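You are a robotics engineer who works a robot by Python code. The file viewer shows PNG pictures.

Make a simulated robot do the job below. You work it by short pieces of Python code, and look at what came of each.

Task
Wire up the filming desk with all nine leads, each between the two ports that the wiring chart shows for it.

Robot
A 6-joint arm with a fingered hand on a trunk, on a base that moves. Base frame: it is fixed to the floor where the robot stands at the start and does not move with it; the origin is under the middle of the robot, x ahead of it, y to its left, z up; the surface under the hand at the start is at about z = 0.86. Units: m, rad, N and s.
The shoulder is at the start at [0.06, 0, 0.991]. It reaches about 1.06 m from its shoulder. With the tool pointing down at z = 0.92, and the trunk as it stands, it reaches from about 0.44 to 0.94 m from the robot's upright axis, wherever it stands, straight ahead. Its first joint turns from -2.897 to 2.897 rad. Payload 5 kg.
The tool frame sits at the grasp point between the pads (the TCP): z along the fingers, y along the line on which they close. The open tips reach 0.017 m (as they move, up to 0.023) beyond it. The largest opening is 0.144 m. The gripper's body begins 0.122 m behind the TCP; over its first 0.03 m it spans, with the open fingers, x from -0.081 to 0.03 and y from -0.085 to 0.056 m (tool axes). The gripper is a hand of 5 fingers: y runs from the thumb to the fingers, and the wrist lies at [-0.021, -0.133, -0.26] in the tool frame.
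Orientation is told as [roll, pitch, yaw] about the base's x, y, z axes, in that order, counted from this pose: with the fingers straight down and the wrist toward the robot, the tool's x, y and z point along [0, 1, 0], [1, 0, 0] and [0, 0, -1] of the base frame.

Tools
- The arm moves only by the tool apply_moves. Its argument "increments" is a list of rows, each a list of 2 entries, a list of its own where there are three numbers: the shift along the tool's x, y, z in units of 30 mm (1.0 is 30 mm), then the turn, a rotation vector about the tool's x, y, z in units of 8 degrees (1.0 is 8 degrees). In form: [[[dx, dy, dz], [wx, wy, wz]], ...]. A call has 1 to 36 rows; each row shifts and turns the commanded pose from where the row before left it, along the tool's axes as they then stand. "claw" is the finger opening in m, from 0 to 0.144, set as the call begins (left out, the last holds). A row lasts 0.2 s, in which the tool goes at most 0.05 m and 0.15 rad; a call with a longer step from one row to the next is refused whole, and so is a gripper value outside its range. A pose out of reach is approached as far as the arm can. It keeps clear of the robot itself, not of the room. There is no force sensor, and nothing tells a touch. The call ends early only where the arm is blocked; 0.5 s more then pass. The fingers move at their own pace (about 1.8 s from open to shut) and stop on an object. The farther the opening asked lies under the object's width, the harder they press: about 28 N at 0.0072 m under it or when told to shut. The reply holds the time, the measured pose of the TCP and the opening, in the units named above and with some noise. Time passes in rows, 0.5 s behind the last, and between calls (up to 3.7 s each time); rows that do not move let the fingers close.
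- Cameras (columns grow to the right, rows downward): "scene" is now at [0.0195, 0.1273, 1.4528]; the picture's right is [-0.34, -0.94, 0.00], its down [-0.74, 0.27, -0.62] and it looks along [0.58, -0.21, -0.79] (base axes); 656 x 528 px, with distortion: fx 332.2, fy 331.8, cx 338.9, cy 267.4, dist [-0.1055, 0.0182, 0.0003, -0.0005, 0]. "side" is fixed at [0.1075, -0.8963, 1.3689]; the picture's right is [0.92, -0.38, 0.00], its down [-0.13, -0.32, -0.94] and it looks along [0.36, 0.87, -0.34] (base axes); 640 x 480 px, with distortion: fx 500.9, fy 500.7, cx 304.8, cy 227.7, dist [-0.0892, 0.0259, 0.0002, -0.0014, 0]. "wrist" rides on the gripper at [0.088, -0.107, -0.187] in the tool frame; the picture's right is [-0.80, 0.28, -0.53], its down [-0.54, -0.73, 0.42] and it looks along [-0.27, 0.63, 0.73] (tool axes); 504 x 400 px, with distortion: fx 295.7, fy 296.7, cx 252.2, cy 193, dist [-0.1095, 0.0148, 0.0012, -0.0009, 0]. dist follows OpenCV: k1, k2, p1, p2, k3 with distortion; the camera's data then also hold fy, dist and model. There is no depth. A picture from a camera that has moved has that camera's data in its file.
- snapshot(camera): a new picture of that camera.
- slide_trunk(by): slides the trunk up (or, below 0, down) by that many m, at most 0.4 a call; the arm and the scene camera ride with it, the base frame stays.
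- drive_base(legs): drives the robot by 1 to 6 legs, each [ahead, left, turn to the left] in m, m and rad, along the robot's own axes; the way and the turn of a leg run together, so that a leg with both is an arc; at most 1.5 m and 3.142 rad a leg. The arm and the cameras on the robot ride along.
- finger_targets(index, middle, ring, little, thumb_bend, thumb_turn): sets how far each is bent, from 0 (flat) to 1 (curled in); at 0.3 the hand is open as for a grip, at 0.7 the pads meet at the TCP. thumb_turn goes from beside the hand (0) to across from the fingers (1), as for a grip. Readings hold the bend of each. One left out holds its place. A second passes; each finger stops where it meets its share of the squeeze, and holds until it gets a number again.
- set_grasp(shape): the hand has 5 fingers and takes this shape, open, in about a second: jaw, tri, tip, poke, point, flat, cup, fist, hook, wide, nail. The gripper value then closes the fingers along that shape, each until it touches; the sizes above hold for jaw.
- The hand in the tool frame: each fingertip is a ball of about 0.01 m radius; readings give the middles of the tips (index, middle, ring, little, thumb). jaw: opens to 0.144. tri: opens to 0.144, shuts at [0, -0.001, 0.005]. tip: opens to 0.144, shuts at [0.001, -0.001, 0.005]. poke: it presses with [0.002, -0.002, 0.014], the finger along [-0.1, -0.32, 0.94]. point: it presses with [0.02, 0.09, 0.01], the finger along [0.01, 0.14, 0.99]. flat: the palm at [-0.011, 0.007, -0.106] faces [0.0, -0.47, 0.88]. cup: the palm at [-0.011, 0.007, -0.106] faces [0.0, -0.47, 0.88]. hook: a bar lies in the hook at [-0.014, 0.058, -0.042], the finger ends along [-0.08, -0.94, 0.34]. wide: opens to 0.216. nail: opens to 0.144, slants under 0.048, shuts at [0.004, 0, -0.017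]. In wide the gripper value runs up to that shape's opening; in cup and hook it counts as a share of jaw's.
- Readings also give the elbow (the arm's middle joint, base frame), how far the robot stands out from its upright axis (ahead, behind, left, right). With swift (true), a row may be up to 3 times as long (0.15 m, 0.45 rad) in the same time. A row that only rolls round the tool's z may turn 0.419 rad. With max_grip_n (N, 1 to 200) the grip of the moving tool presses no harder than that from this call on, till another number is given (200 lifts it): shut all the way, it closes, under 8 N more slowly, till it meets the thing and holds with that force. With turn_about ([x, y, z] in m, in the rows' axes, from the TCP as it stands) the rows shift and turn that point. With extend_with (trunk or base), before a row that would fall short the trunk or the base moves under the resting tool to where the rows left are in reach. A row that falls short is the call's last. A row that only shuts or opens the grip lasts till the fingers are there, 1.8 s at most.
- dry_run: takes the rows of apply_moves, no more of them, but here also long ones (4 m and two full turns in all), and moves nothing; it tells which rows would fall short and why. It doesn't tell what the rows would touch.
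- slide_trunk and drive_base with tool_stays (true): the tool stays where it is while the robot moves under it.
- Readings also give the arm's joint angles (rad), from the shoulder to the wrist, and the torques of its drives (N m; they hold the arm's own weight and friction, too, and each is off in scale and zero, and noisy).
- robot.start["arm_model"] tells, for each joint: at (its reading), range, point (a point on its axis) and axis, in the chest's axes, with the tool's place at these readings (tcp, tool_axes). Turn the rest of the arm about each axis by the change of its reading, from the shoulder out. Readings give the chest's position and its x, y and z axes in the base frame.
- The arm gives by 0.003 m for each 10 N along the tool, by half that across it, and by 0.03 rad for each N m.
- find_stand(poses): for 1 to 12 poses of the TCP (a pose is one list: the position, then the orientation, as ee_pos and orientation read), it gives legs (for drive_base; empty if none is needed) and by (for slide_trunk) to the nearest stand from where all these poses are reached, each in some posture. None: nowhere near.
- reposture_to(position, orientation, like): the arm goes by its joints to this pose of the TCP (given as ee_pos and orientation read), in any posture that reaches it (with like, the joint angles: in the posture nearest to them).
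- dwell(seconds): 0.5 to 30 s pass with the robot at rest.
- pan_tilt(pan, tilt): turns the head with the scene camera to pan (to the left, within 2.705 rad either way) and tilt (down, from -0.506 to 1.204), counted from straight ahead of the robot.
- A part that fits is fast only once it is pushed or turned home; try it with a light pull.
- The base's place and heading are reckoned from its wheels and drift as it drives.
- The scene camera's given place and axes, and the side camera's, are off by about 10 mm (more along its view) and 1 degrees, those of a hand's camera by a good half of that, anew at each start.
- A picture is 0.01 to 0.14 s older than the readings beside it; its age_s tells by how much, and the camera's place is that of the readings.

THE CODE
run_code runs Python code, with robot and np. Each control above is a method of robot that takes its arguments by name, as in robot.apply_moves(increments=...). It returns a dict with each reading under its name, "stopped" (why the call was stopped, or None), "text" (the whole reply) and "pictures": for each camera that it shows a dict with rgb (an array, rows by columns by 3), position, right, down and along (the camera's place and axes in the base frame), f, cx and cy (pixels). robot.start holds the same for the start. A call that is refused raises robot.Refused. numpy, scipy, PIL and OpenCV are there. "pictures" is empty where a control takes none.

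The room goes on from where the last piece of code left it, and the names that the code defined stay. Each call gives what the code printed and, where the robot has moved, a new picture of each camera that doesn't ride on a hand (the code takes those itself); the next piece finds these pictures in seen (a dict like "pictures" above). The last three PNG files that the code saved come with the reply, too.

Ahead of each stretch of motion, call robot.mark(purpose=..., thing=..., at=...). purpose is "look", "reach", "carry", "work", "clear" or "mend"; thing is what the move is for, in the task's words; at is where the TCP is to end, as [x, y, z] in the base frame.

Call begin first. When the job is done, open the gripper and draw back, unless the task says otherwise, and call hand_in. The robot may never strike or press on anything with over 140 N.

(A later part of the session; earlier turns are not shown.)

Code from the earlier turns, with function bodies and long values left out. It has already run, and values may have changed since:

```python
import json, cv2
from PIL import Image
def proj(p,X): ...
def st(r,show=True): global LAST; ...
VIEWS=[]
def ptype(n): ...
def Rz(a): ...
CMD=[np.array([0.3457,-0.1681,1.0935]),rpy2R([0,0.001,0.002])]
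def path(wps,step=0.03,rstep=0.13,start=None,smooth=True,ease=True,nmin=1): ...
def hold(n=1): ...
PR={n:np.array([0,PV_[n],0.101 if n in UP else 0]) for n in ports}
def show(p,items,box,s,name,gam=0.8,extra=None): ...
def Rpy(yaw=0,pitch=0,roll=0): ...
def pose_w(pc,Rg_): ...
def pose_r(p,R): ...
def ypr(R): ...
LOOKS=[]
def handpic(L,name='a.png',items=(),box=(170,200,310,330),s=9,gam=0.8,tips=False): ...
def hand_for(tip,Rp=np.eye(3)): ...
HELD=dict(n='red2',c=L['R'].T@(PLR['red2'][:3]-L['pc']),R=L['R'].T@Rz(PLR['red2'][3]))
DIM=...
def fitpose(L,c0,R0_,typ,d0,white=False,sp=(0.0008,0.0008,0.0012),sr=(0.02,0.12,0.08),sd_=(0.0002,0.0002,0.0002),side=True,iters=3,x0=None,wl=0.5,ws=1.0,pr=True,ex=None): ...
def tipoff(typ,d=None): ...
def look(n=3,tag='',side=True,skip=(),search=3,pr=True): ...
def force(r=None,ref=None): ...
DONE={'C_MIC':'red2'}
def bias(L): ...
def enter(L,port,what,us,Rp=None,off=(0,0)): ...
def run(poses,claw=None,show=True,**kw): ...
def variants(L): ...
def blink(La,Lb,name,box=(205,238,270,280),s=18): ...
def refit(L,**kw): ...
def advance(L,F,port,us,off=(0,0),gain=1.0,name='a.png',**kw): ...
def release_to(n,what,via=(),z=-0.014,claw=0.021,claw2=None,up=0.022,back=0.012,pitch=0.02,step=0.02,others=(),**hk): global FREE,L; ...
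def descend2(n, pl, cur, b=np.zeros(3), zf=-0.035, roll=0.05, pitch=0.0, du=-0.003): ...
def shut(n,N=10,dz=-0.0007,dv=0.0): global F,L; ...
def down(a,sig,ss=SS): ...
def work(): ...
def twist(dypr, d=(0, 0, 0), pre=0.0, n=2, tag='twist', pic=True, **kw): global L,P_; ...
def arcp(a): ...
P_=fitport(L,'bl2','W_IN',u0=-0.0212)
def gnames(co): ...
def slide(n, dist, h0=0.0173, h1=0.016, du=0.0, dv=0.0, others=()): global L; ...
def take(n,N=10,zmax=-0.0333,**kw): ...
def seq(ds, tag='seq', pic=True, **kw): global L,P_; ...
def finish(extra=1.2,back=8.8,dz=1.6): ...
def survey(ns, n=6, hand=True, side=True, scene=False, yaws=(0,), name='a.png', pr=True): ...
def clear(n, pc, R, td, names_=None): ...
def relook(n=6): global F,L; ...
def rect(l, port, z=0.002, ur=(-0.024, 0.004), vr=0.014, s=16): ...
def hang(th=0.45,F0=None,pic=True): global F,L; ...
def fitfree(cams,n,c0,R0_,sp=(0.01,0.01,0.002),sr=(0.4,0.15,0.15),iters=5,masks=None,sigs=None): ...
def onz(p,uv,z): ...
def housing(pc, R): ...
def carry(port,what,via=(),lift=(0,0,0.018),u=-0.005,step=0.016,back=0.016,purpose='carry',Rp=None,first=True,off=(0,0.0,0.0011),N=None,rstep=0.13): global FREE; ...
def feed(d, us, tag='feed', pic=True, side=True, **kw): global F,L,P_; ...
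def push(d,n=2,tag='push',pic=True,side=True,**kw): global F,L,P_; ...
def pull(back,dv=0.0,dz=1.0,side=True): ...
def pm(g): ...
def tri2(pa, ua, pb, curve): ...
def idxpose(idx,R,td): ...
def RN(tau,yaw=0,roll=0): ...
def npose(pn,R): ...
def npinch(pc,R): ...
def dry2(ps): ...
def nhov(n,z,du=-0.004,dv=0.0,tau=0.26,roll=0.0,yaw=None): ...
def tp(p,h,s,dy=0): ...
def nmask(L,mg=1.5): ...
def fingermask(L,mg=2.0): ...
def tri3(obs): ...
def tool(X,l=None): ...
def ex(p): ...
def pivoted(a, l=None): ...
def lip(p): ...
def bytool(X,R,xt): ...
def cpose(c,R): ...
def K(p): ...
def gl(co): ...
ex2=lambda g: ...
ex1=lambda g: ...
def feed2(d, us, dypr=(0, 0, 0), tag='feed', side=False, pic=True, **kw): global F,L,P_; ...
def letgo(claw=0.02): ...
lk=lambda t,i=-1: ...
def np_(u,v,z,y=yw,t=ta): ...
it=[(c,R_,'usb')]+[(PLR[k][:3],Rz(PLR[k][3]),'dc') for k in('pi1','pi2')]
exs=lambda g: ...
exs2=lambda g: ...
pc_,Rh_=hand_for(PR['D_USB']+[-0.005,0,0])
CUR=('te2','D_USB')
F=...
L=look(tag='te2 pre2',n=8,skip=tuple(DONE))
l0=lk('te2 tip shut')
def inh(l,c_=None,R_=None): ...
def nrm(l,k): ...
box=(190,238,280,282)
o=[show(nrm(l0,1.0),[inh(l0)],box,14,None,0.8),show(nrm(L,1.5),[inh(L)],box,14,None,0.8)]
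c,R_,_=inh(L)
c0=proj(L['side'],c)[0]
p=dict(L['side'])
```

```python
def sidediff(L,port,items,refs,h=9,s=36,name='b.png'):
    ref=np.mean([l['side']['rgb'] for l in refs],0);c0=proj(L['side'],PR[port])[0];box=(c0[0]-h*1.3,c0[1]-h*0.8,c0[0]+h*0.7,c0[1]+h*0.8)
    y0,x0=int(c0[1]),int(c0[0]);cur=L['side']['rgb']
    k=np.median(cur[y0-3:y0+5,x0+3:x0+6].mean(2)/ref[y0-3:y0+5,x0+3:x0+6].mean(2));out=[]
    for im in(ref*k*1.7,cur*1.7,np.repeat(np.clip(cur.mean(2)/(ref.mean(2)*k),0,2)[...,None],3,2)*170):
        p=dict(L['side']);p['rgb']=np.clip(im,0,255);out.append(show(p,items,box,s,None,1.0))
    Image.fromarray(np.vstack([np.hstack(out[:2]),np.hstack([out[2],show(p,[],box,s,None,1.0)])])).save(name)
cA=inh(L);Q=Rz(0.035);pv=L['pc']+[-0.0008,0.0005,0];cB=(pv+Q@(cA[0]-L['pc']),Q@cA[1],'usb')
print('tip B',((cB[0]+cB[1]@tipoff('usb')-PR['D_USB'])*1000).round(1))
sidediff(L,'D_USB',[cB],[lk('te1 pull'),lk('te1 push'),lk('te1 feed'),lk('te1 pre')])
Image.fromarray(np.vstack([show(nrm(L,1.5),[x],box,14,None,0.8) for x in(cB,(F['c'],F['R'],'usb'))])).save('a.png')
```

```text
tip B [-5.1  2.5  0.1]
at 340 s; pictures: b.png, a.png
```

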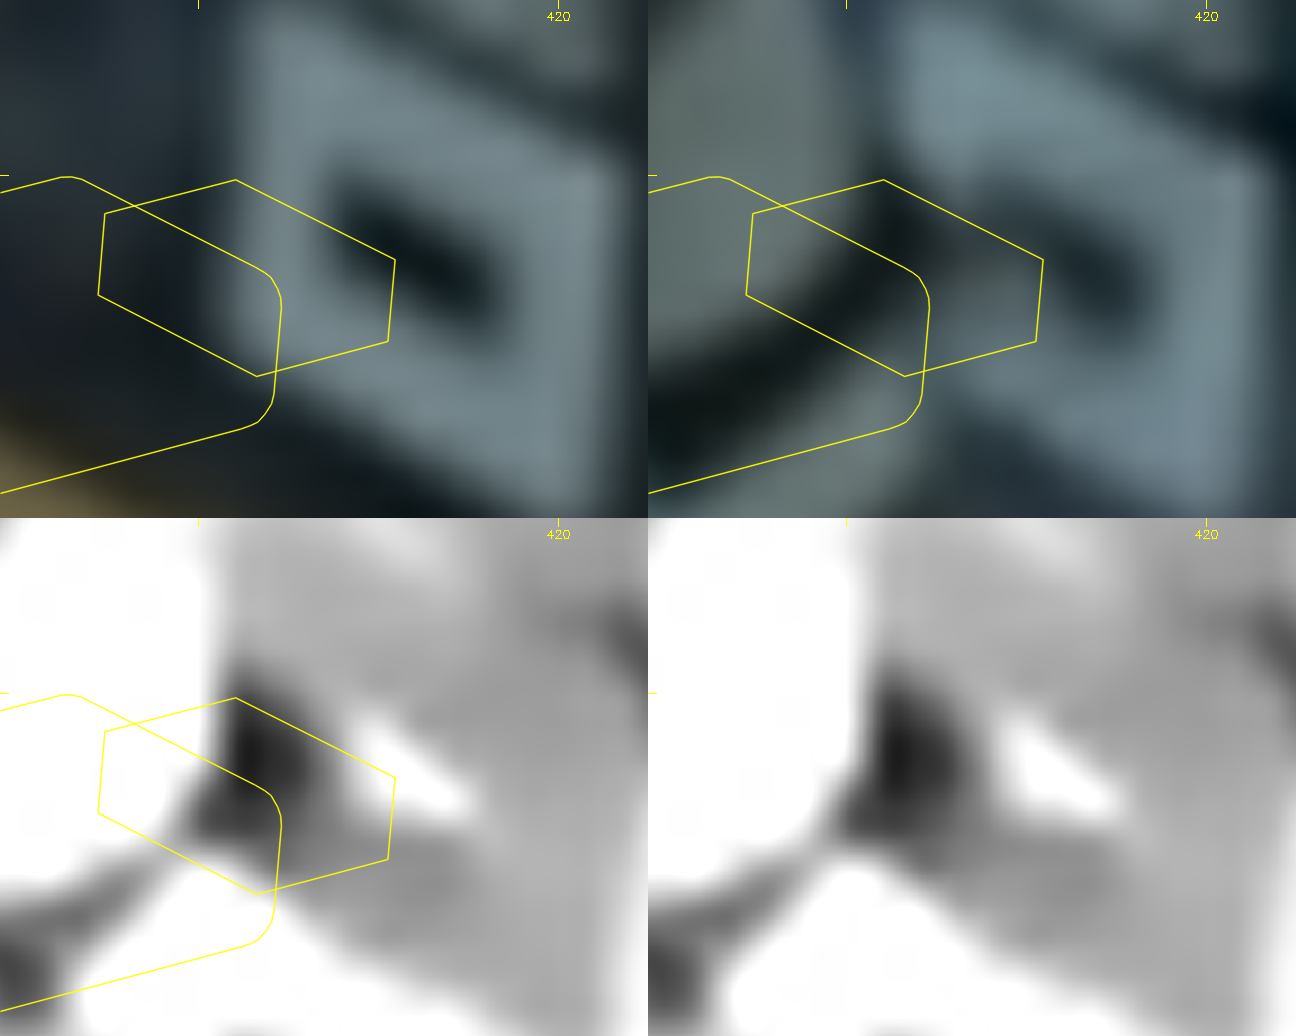

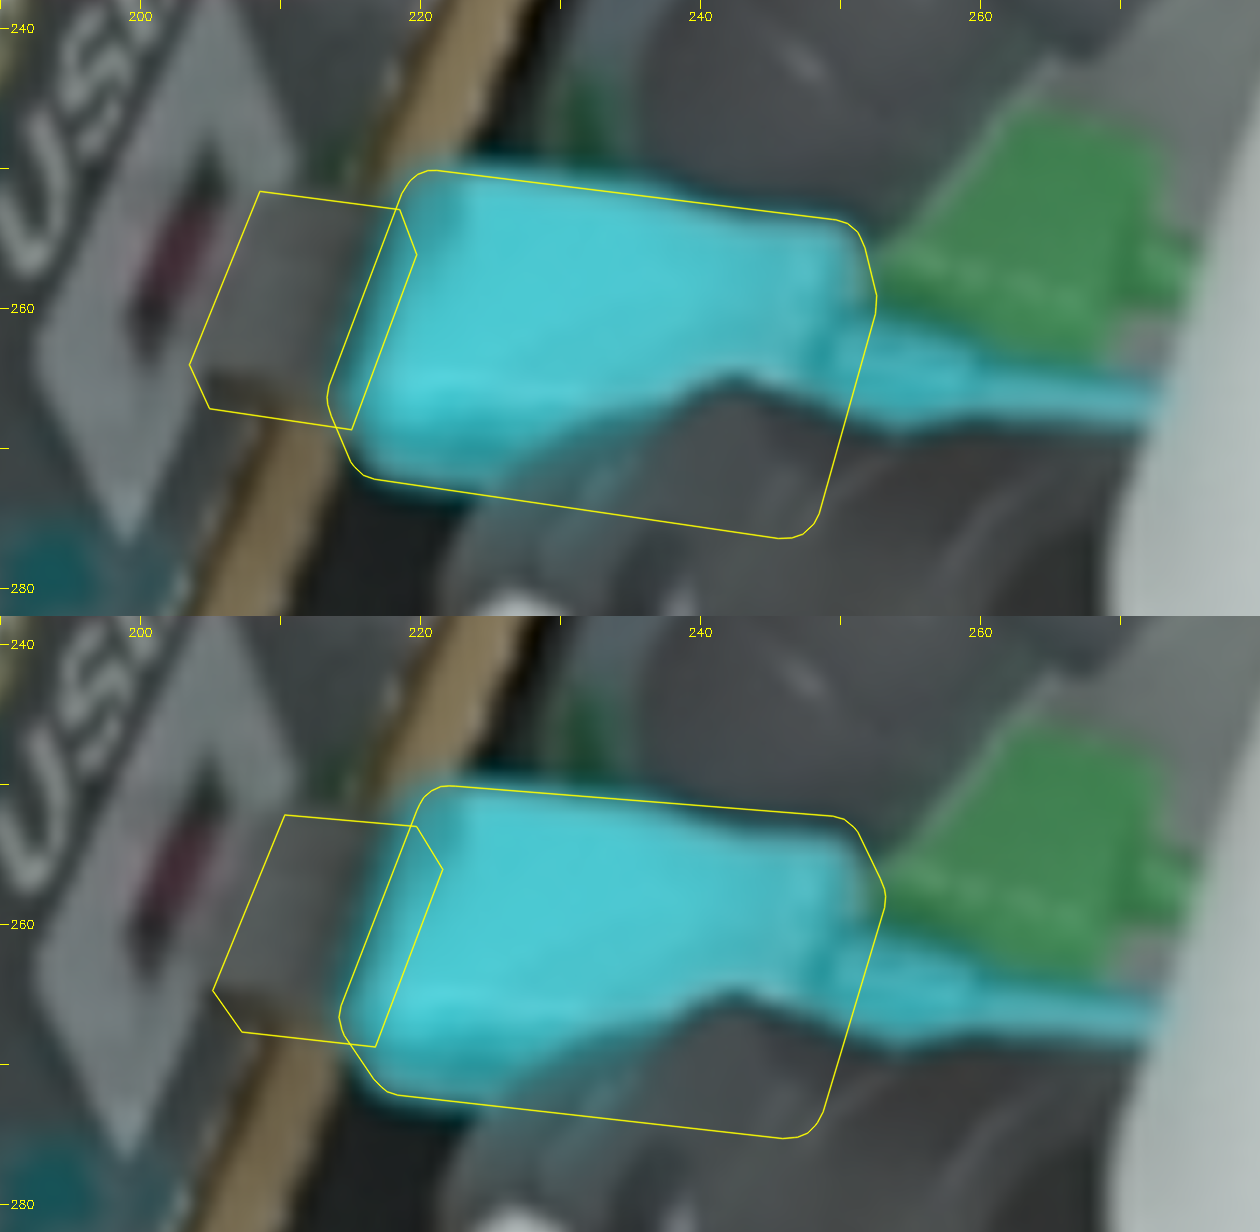

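```python
HELD['c']=L['R'].T@(cB[0]+[0,0,0.0002]-L['pc']);HELD['R']=L['R'].T@cB[1];HELD['c0']=HELD['c'];HELD['R0']=HELD['R']
def tipnow(l=None):
    l=L if l is None else l;c,R_,t=inh(l);return c+R_@tipoff(t)
def feed3(d,us,dypr=(0,0,0),tag='feed',k=1.5,box=(190,238,280,282),**kw):
    # as feed2, but the plug's pose in the hand is kept and only drawn
    global L,F,P_
    cp,cR=pose_r(*CMD);o=tipnow()+(cp-L['pc']);Q=Rpy(*dypr);p1=o+Q@(cp-o)
    run([pose_w(p1+np.array([u,d[0],d[1]])/1000,Q@cR) for u in us],show=False,**kw)
    L=look(tag=CUR[0]+' '+tag,n=5,skip=tuple(DONE)+(CUR[1],));print(list(VIEWS[L['i']]['ob']),'force',force(),'cmd',(L['cmd'][0]*1000).round(1))
    c,R_,t=inh(L);F=dict(c=c,R=R_,d=HELD['d'],tip=tipnow());P_=F;print('tip',((F['tip']-PR[CUR[1]])*1000).round(1),ypr(R_).round(3))
    def ex(o,b,s): cv2.drawMarker(o,tuple(((proj(L['cam'],PR[CUR[1]])[0]-b[:2])*s).round().astype(int)),(0,255,0),0,12,1)
    Image.fromarray(np.vstack([show(nrm(L,k),x,box,14,None,0.8,ex) for x in([inh(L)],[])])).save('a.png')
feed3((-2.5,-0.2),(1.5,3.2,4.2),dypr=(-0.035,0,0))
REF=[lk('te1 pull'),lk('te1 push'),lk('te1 feed'),lk('te1 pre')]
sidediff(L,'D_USB',[inh(L)],REF)
```

```text
look te2 feed 2 ports; pinch [ -30.5 -142.3  100.3] ypr [-0.017 -0.042  0.005] | vs cmd [ 0.6 -0.9 -1. ] [ 0.006  0.    -0.   ] tipdist 31.1
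['S_IN', 'W_AUD'] force [-0.7  0.2  0.1] cmd [ -31.2 -141.4  101.2]
tip [-1.1 -0.7 -0.1] [-0.009  0.    -0.   ]
at 341 s; pictures: scene, side, a.png, b.png
```

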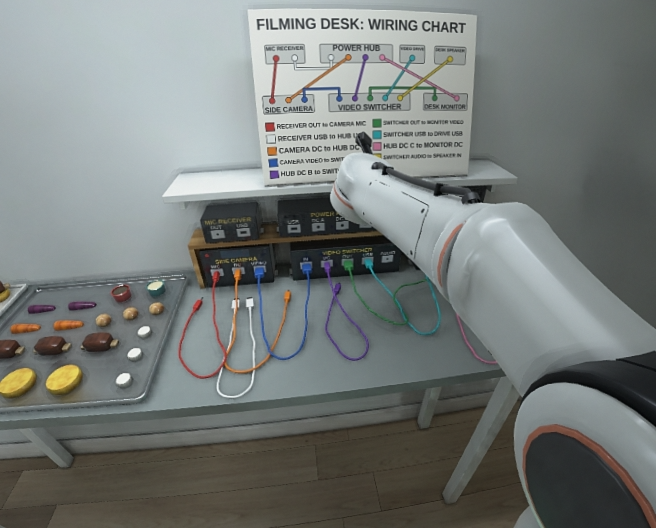

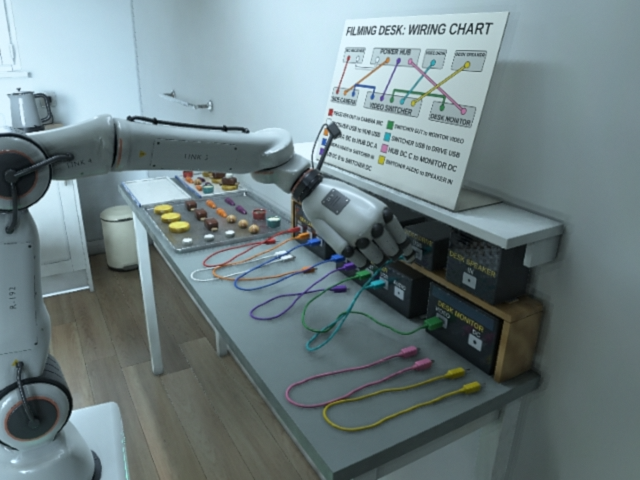

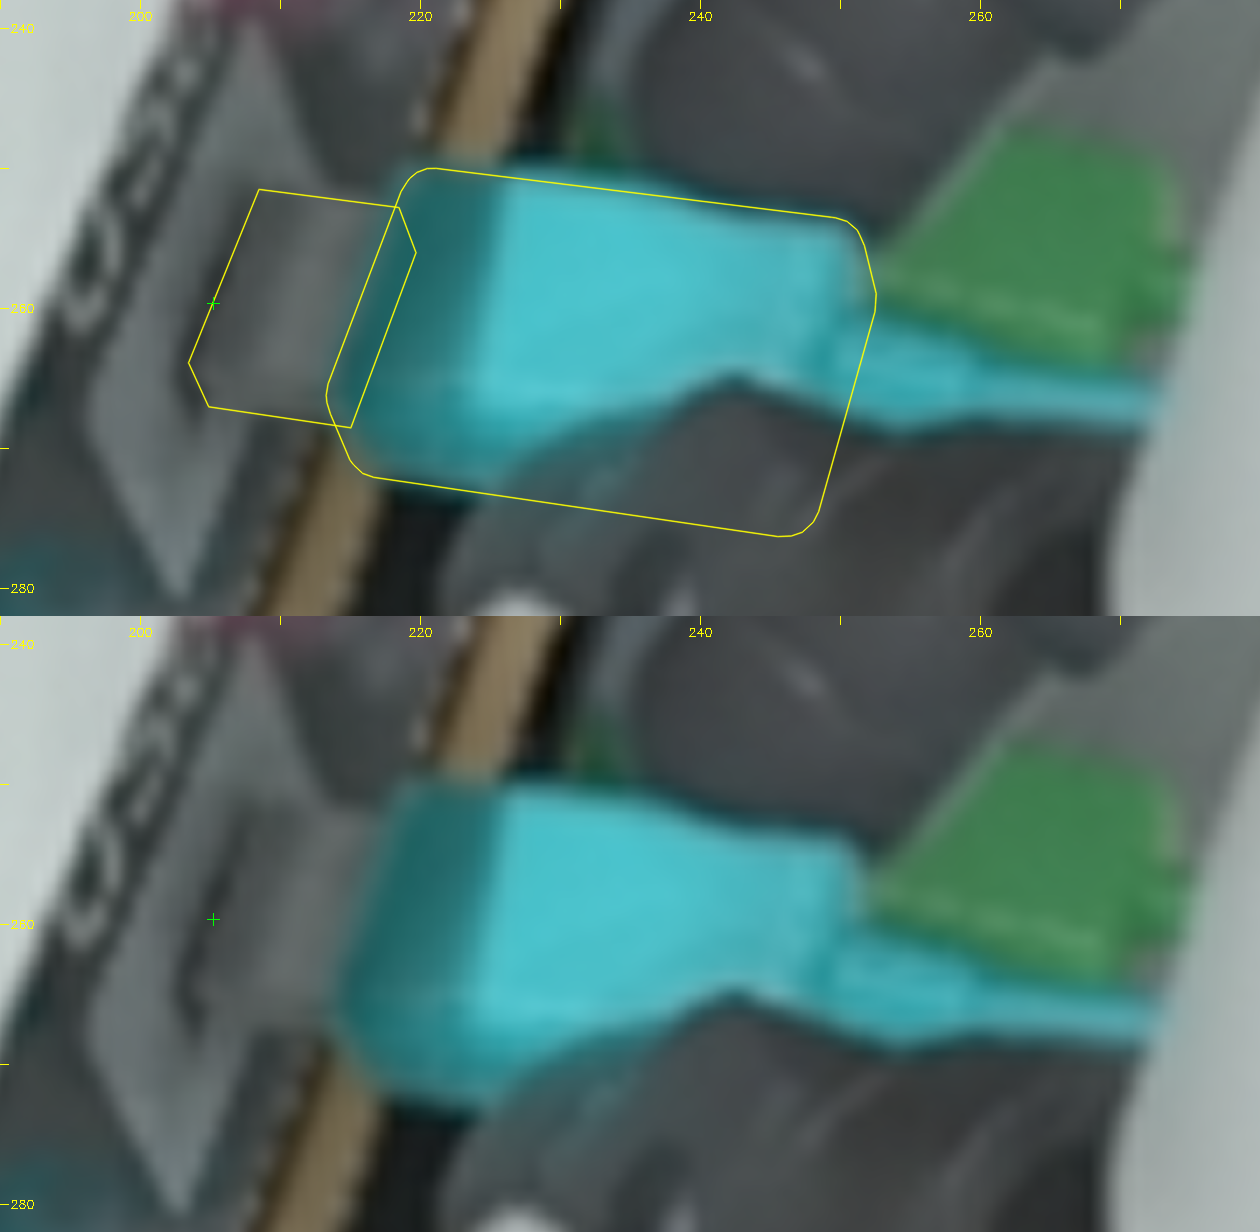

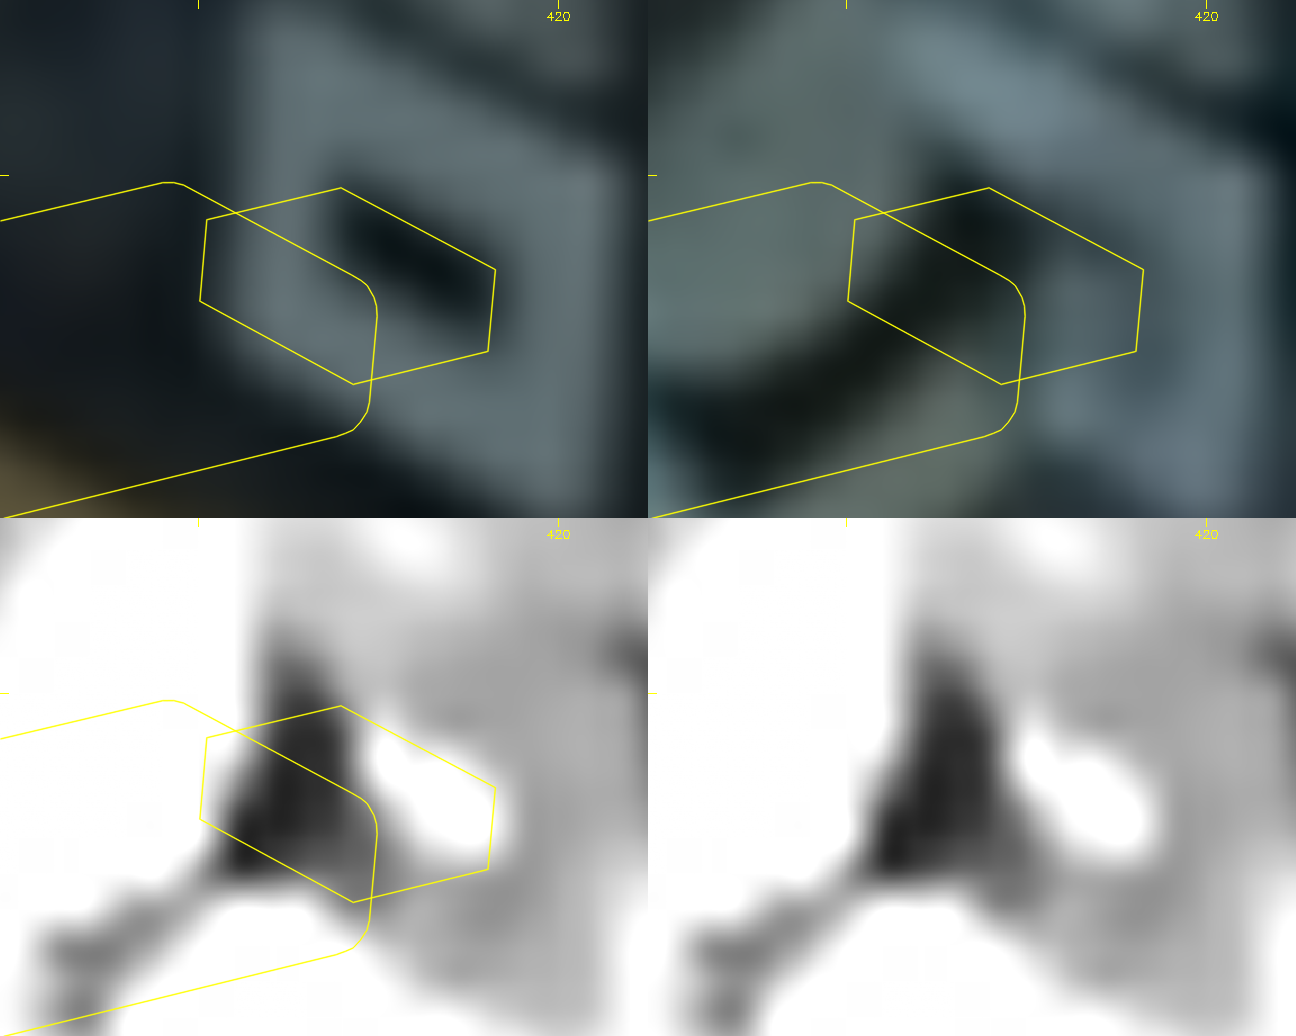

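```python
work()
feed3((0.6,0.1),(1.2,3.0,5.0),claw=0.0,max_grip_n=24)
```

```text
look te2 feed 0 ports; pinch [ -28.2 -142.9  101.2] ypr [-0.019 -0.04   0.006] | vs cmd [-2.  -2.2 -0.1] [0.004 0.002 0.001] tipdist 29.6
[] force [2.2 0.6 0.8] cmd [ -26.2 -140.8  101.3]
tip [ 1.3 -1.4  0.8] [-0.011  0.002  0.001]
at 342 s; pictures: scene, side, a.png
```

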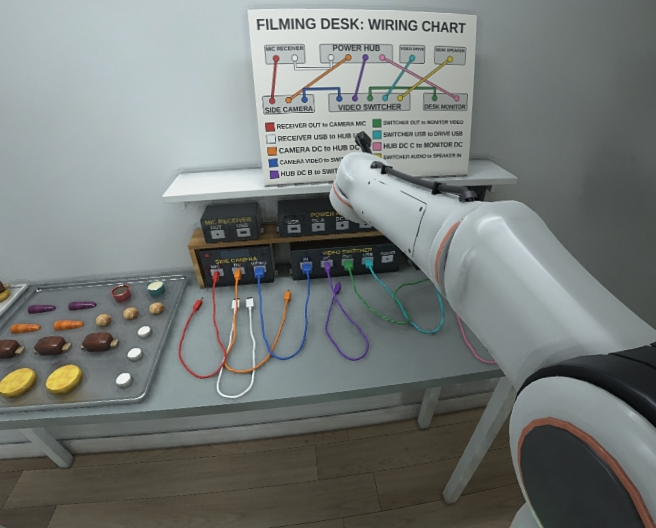

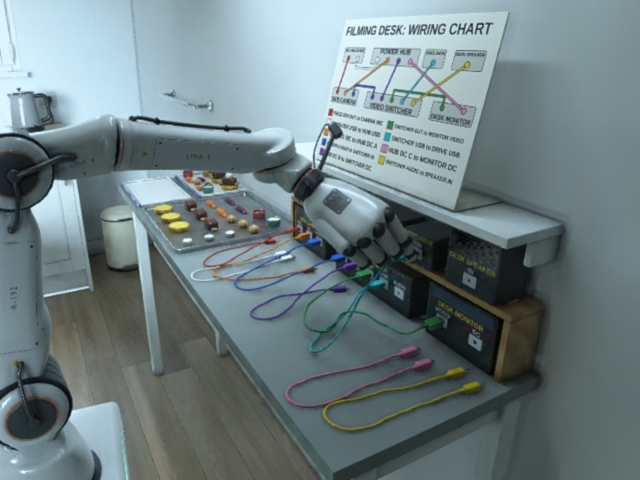

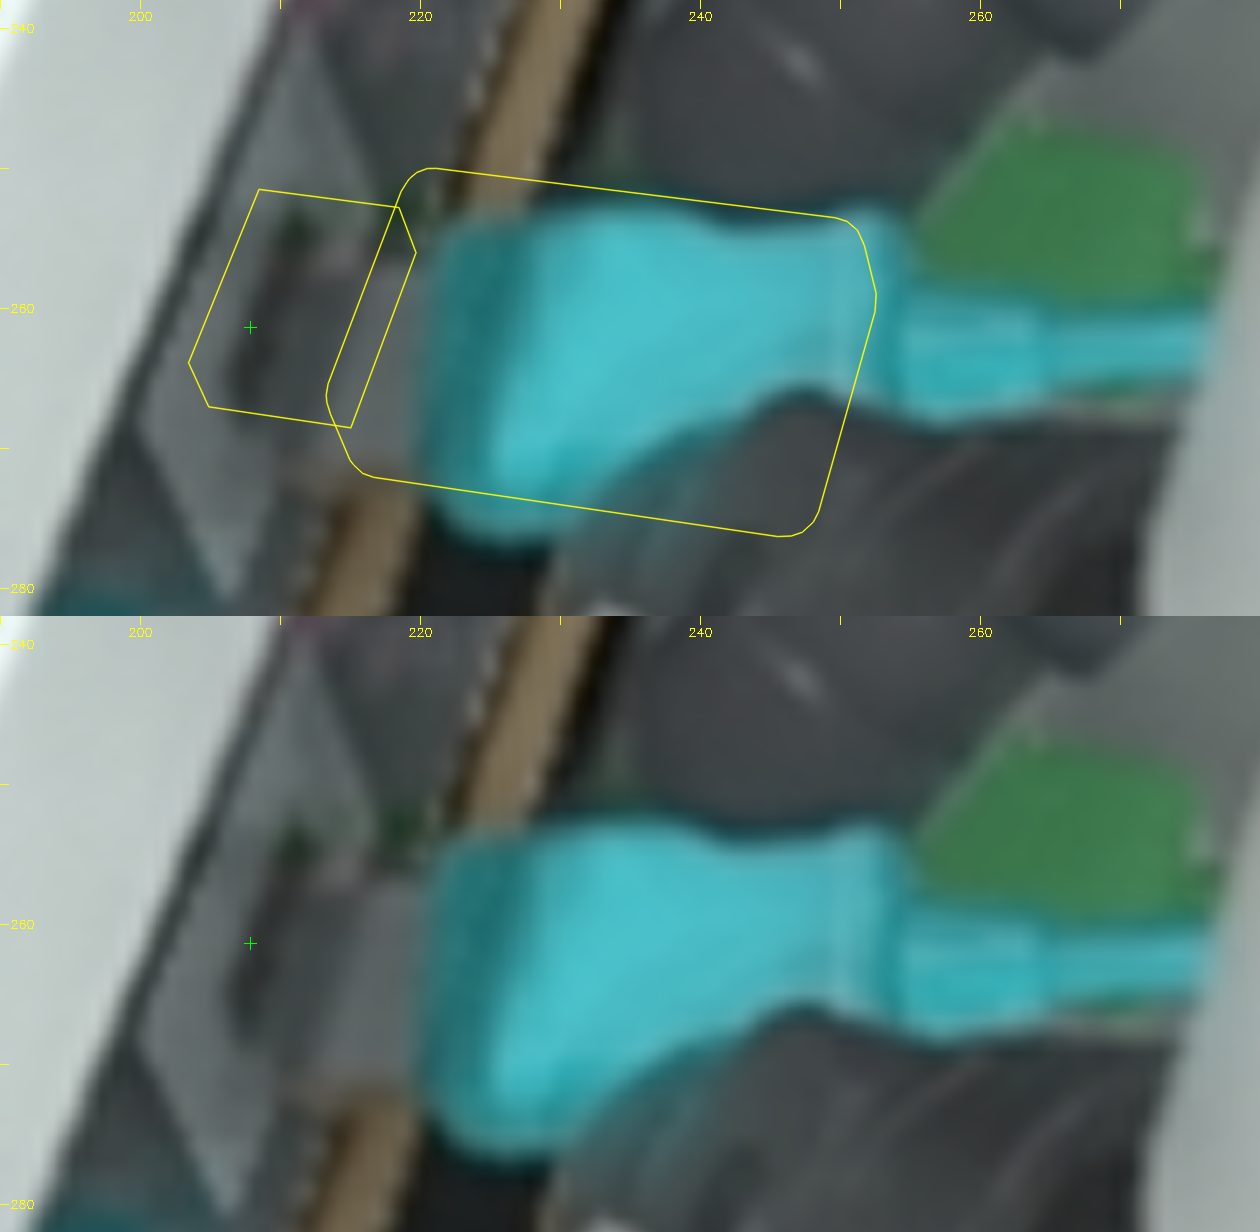

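```python
L=look(tag='te2 swung',n=8,skip=tuple(DONE));print(list(VIEWS[L['i']]['ob']),force())
for l in LOOKS[-7:]: print(l['tag'],l['r']['gripper_width'],(np.array(l['r']['fingertips'])*1000).round(0).tolist(),l['r']['bend'])
c,R_,_=inh(L);Q=Rz(0.2);pv=L['pc']+[-0.003,0.0005,0]
F=fitpose(L,pv+Q@(c-L['pc']),Q@R_,'usb',DIM['usb'],sp=(0.003,0.002,0.001),sr=(0.1,0.1,0.1),side=False,iters=6,wl=0.1,sd_=(0.00005,)*3)
print('tip',((F['tip']-PR['D_USB'])*1000).round(1),'tips in plug frame',(((L['tips']-F['c'])@F['R'])*1000).round(1).tolist())
l0=[l for l in LOOKS if l['tag']=='te2 feed'][0]
bx=(190,215,290,310)
Image.fromarray(np.hstack([show(nrm(l0,1.5),[inh(l0)],bx,8,None,0.8),show(nrm(L,1.5),[(F['c'],F['R'],'usb')],bx,8,None,0.8)])).save('a.png')
c0=proj(L['side'],c)[0];oo=[]
for l,x in((l0,inh(l0)),(L,(F['c'],F['R'],'usb'))):
    p=dict(l['side']);p['rgb']=np.clip(p['rgb']*1.6,0,255);oo.append(show(p,[x],(c0[0]-26,c0[1]-12,c0[0]+22,c0[1]+14),26,None,0.8))
Image.fromarray(np.vstack(oo)).save('b.png')
```

```text
look te2 swung 0 ports; pinch [ -28.2 -142.9  101.2] ypr [-0.019 -0.04   0.006] | vs cmd [-2.  -2.2 -0.1] [0.004 0.002 0.001] tipdist 29.6
[] [2.2 0.6 0.8]
te2 tip open 0.0298 [[1.0, 24.0, 6.0], [-12.0, -5.0, -67.0], [-36.0, -10.0, -80.0], [-52.0, -12.0, -87.0], [0.0, -28.0, 4.0]] [0.62, 0.93, 0.95, 0.96, 0.61, 1.0]
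te2 tip shut 0.0075 [[1.0, 15.0, 6.0], [-11.0, -5.0, -74.0], [-34.0, -10.0, -86.0], [-51.0, -10.0, -93.0], [-0.0, -18.0, 6.0]] [0.66, 0.96, 0.98, 0.99, 0.68, 1.0]
te2 pre 0.0078 [[1.0, 14.0, 7.0], [-11.0, -2.0, -84.0], [-34.0, -6.0, -93.0], [-53.0, -7.0, -100.0], [-2.0, -17.0, 4.0]] [0.67, 1.0, 1.0, 1.0, 0.67, 1.0]
te2 pre2 0.0078 [[1.0, 14.0, 7.0], [-11.0, -2.0, -84.0], [-34.0, -6.0, -93.0], [-53.0, -7.0, -100.0], [-2.0, -17.0, 4.0]] [0.67, 1.0, 1.0, 1.0, 0.67, 1.0]
te2 feed 0.0078 [[1.0, 14.0, 7.0], [-11.0, -2.0, -84.0], [-34.0, -6.0, -93.0], [-53.0, -7.0, -100.0], [-2.0, -17.0, 4.0]] [0.67, 1.0, 1.0, 1.0, 0.67, 1.0]
te2 feed 0.0065 [[1.0, 14.0, 7.0], [-11.0, -2.0, -84.0], [-34.0, -6.0, -93.0], [-53.0, -7.0, -100.0], [-6.0, -15.0, 5.0]] [0.66, 1.0, 1.0, 1.0, 0.68, 1.0]
te2 swung 0.0065 [[1.0, 14.0, 7.0], [-11.0, -2.0, -84.0], [-34.0, -6.0, -93.0], [-53.0, -7.0, -100.0], [-6.0, -15.0, 5.0]] [0.66, 1.0, 1.0, 1.0, 0.68, 1.0]
fit c [ -26.4 -140.4  101.8] ypr [ 0.133  0.138 -0.138] TIP [  -4.1 -137.4   98.7] d [-1.1 -0.4  0.2] [-0.056  0.136 -0.139] [-0.  0. -0.] cost 43.2 sd [0.4  0.63 0.86 0.03 0.04 0.06]
tip [-4.1  2.6 -2.3] tips in plug frame [[-2.9, -16.7, -2.9], [-2.9, 12.9, -3.7]]
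at 342 s; pictures: a.png, b.png
```

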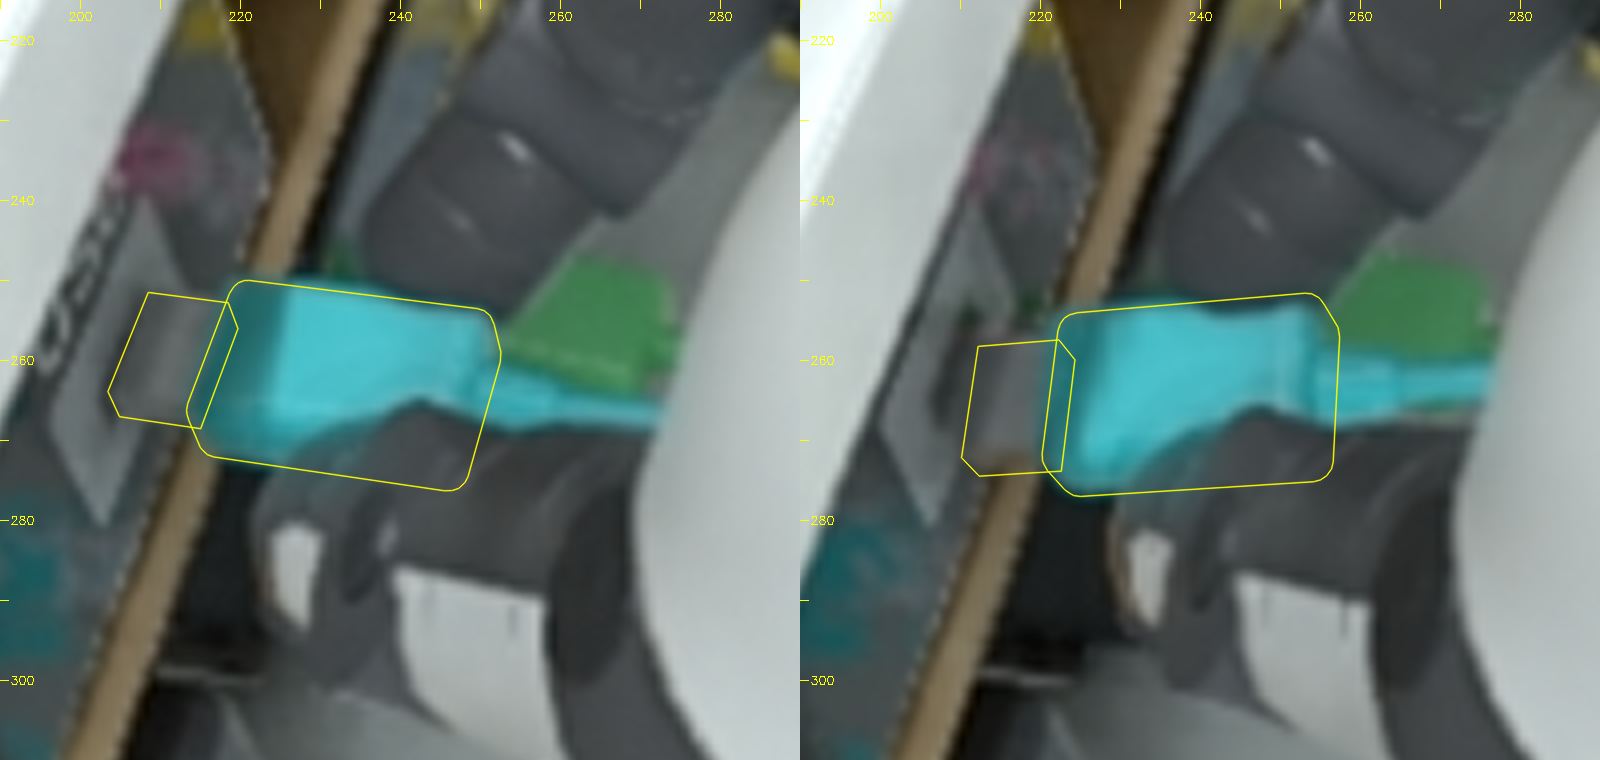

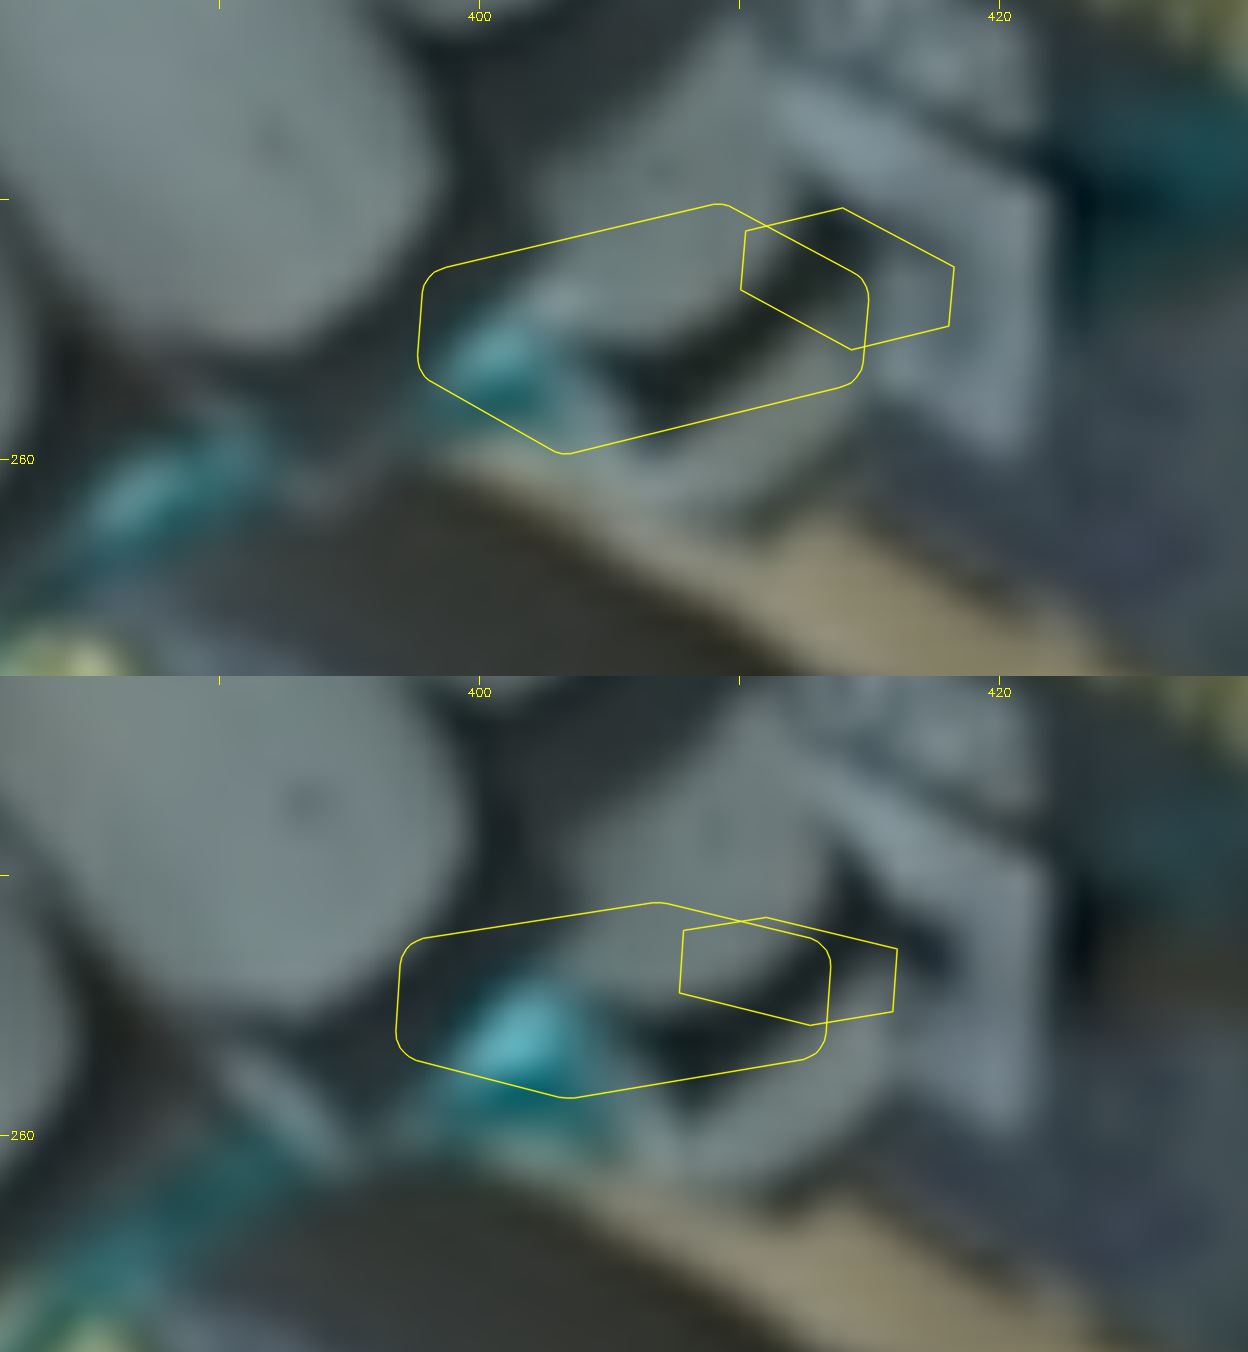

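```python
cp,cR=pose_r(*CMD)
robot.mark(purpose='mend',thing='straighten the teal plug before DRIVE USB',at=pose_w(cp+[-0.007,0,0],cR)[0].tolist())
run([pose_w(cp+[u/1000,0,0],cR) for u in(-3.5,-7)],show=False)
L=look(tag='te2 backed',n=6,skip=tuple(DONE));print(list(VIEWS[L['i']]['ob']),force(),LAST['gripper_width'],LAST['fingertips'][0],LAST['fingertips'][4])
l1=lk('te2 swung')
F=fitpose(L,L['pc']+L['R']@l1['R'].T@(F['c']-l1['pc']),L['R']@l1['R'].T@F['R'],'usb',DIM['usb'],sp=(0.003,0.002,0.001),sr=(0.1,0.1,0.1),side=False,iters=6,wl=0.1,sd_=(0.00005,)*3)
print('tip',((F['tip']-PR['D_USB'])*1000).round(1),'tips in plug frame',(((L['tips']-F['c'])@F['R'])*1000).round(1).tolist())
Image.fromarray(np.hstack([show(nrm(l1,1.5),[inh(l1)],bx,8,None,0.8),show(nrm(L,1.5),[inh(L)],bx,8,None,0.8)])).save('a.png')
sidediff(L,'D_USB',[(F['c'],F['R'],'usb')],REF,h=12,s=27)
```

```text
look te2 backed 2 ports; pinch [ -32.8 -141.7  100.8] ypr [-0.016 -0.042  0.006] | vs cmd [ 0.4 -0.9 -0.5] [ 0.007 -0.     0.   ] tipdist 30.9
['S_IN', 'W_AUD'] [-1.   0.   0.2] 0.0068 [0.0011, 0.0146, 0.0053] [0.0009, -0.0163, 0.0056]
fit c [ -27.6 -141.3  102.1] ypr [-0.117  0.116 -0.119] TIP [  -5.2 -143.9   99.5] d [ 3.4 -1.9  0.6] [-0.251  0.019  0.05 ] [-0. -0.  0.] cost 47.3 sd [0.52 0.64 0.89 0.02 0.04 0.05]
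tip [-5.2 -3.9 -1.5] tips in plug frame [[-3.3, -16.3, -2.3], [-4.5, 14.5, -0.7]]
at 342 s; pictures: scene, side, a.png, b.png
```

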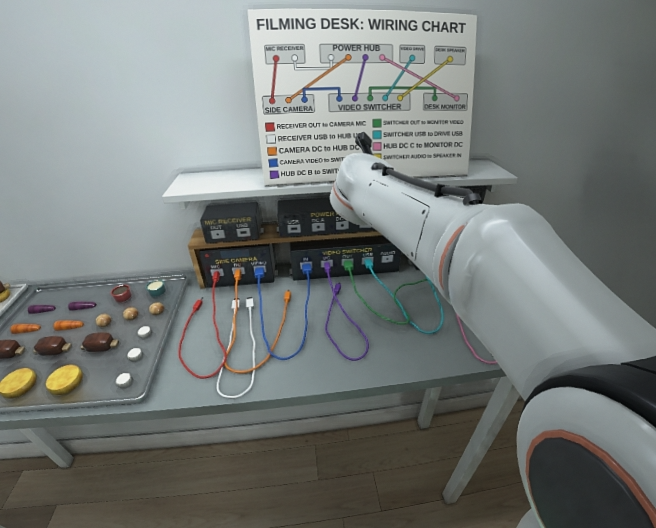

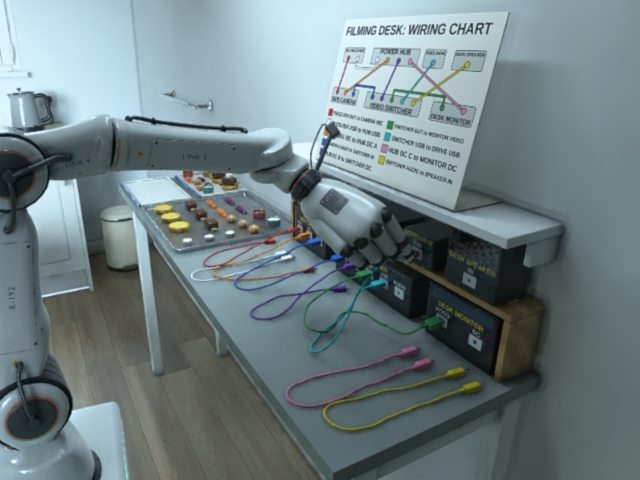

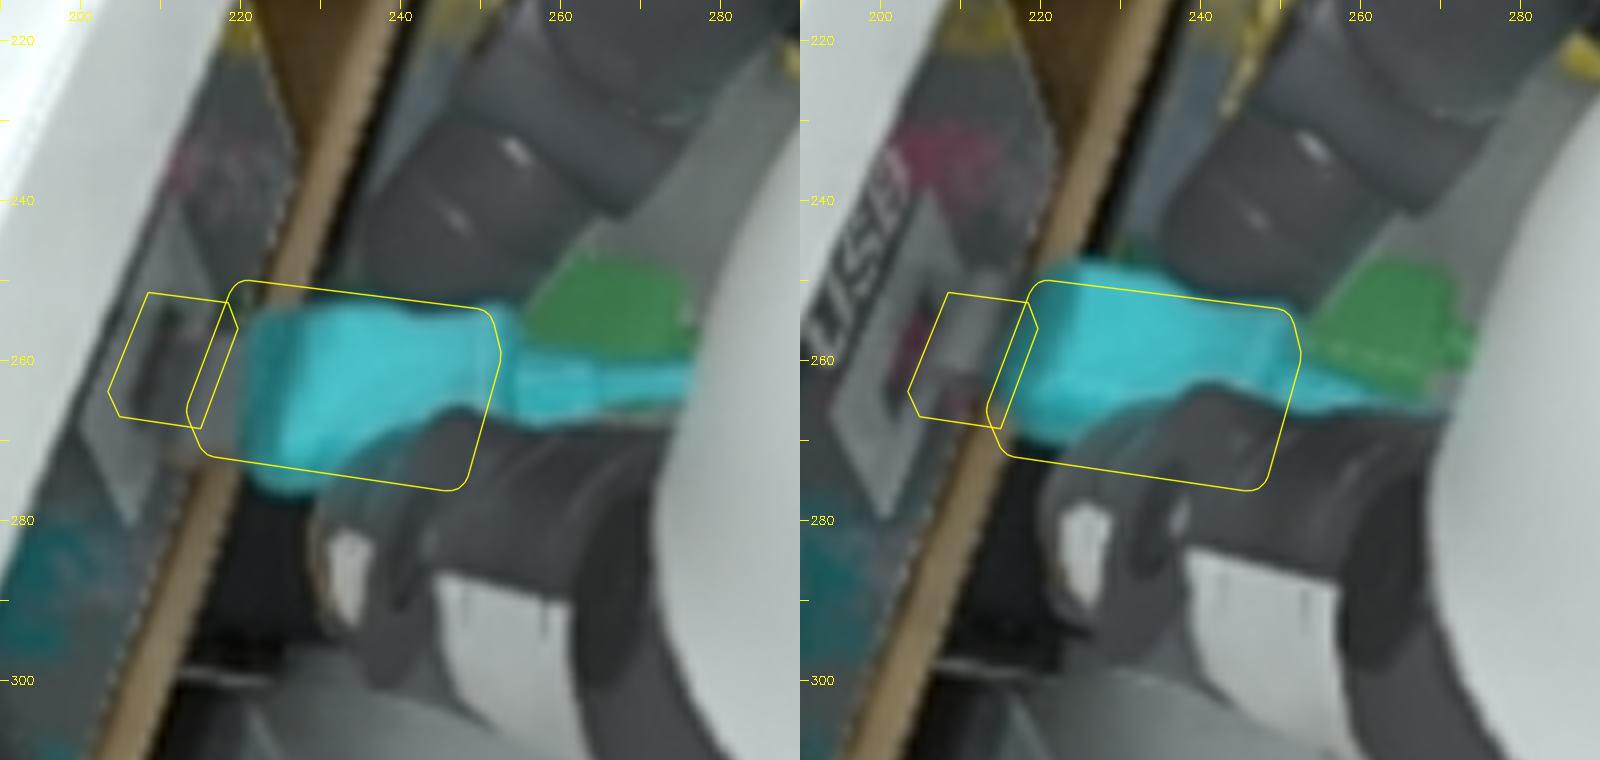

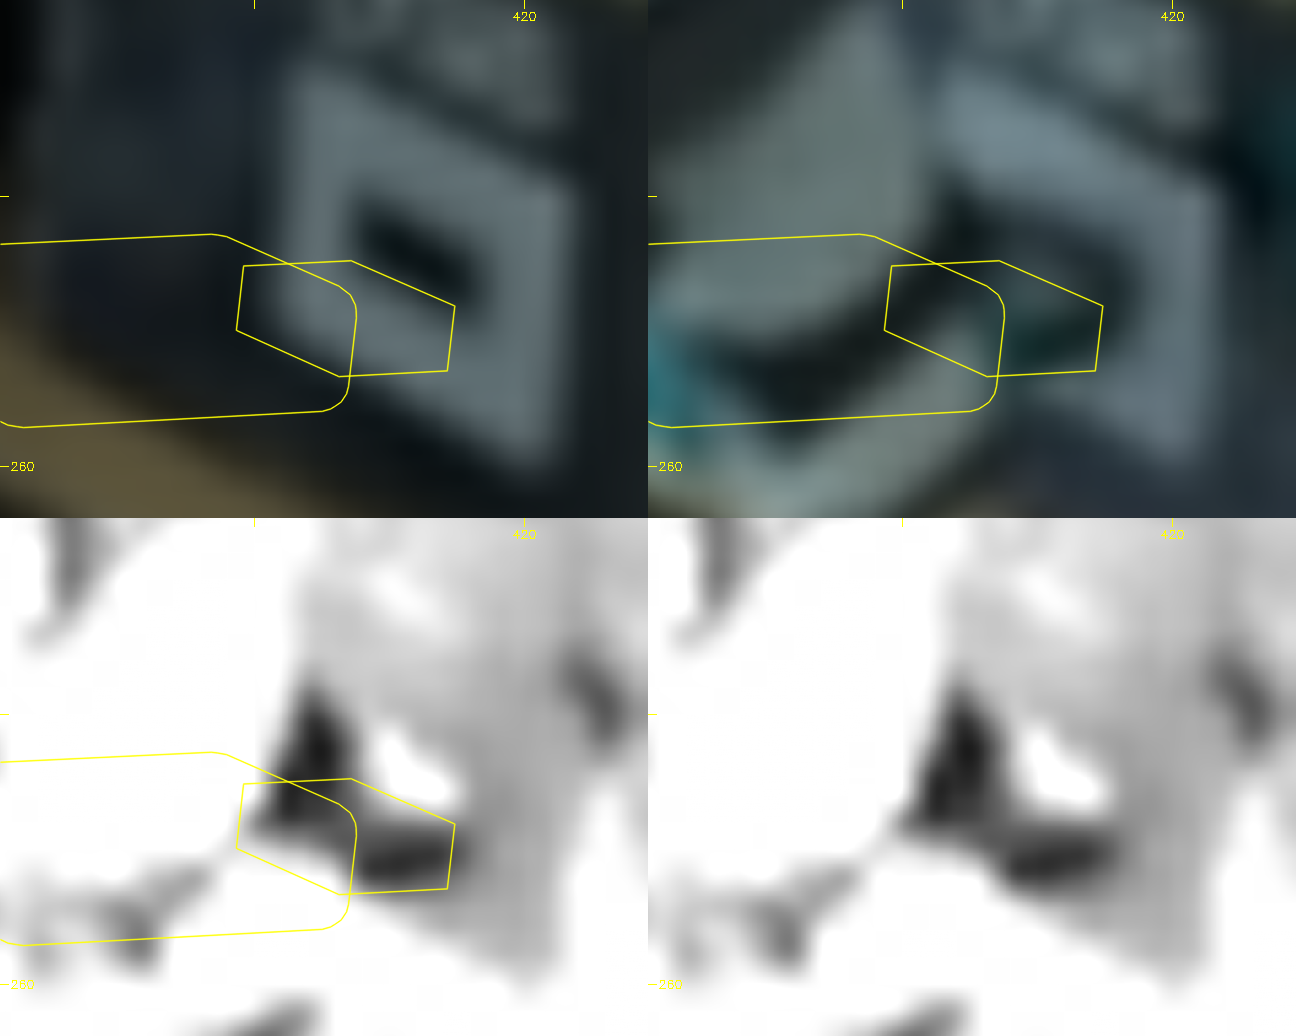

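```python
L=look(tag='te2 backed',n=10,skip=tuple(DONE))
def both(L,x,k=1.5,ks=1.8,box=(190,238,280,282),name='a.png',sb=None):
    c0=proj(L['side'],x[0])[0];p=dict(L['side']);p['rgb']=np.clip(p['rgb']*ks,0,255);sb=sb or (c0[0]-18,c0[1]-9,c0[0]+17,c0[1]+9)
    a=[show(nrm(L,k),y,box,9,None,0.8) for y in([x],[])];b=[show(p,y,sb,810/(sb[2]-sb[0]),None,0.8) for y in([x],[])]
    a=np.hstack(a);b=np.hstack(b);w=min(a.shape[1],b.shape[1]);Image.fromarray(np.vstack([a[:,:w],b[:,:w]])).save(name)
for wl_ in(0.1,0.5):
    F1=fitpose(L,F['c'],F['R'],'usb',DIM['usb'],sp=(0.003,0.002,0.0015),sr=(0.1,0.1,0.1),side=False,iters=6,wl=wl_,sd_=(0.00005,)*3,ex=lambda g:(g[...,0]>234)&(g[...,0]<249)|(g[...,1]>264)&(g[...,0]>228))
both(L,(F['c'],F['R'],'usb'))
both(L,(F1['c'],F1['R'],'usb'),name='b.png')
```

```text
look te2 backed 2 ports; pinch [ -32.8 -141.7  100.8] ypr [-0.016 -0.042  0.006] | vs cmd [ 0.4 -0.9 -0.5] [ 0.007 -0.     0.   ] tipdist 30.9
fit c [ -26.9 -141.1  102.9] ypr [-0.141  0.164 -0.087] TIP [  -4.7 -144.3   99.2] d [0.9 0.1 0.9] [-0.018  0.05   0.035] [-0. -0.  0.] cost 26.9 sd [0.55 0.81 1.18 0.02 0.04 0.05]
fit c [ -26.8 -141.   102.9] ypr [-0.147  0.169 -0.087] TIP [  -4.6 -144.3   99.1] d [1.  0.1 0.9] [-0.023  0.056  0.036] [-0. -0.  0.] cost 41.3 sd [0.48 0.78 1.13 0.02 0.03 0.05]
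at 342 s; pictures: a.png, b.png
```

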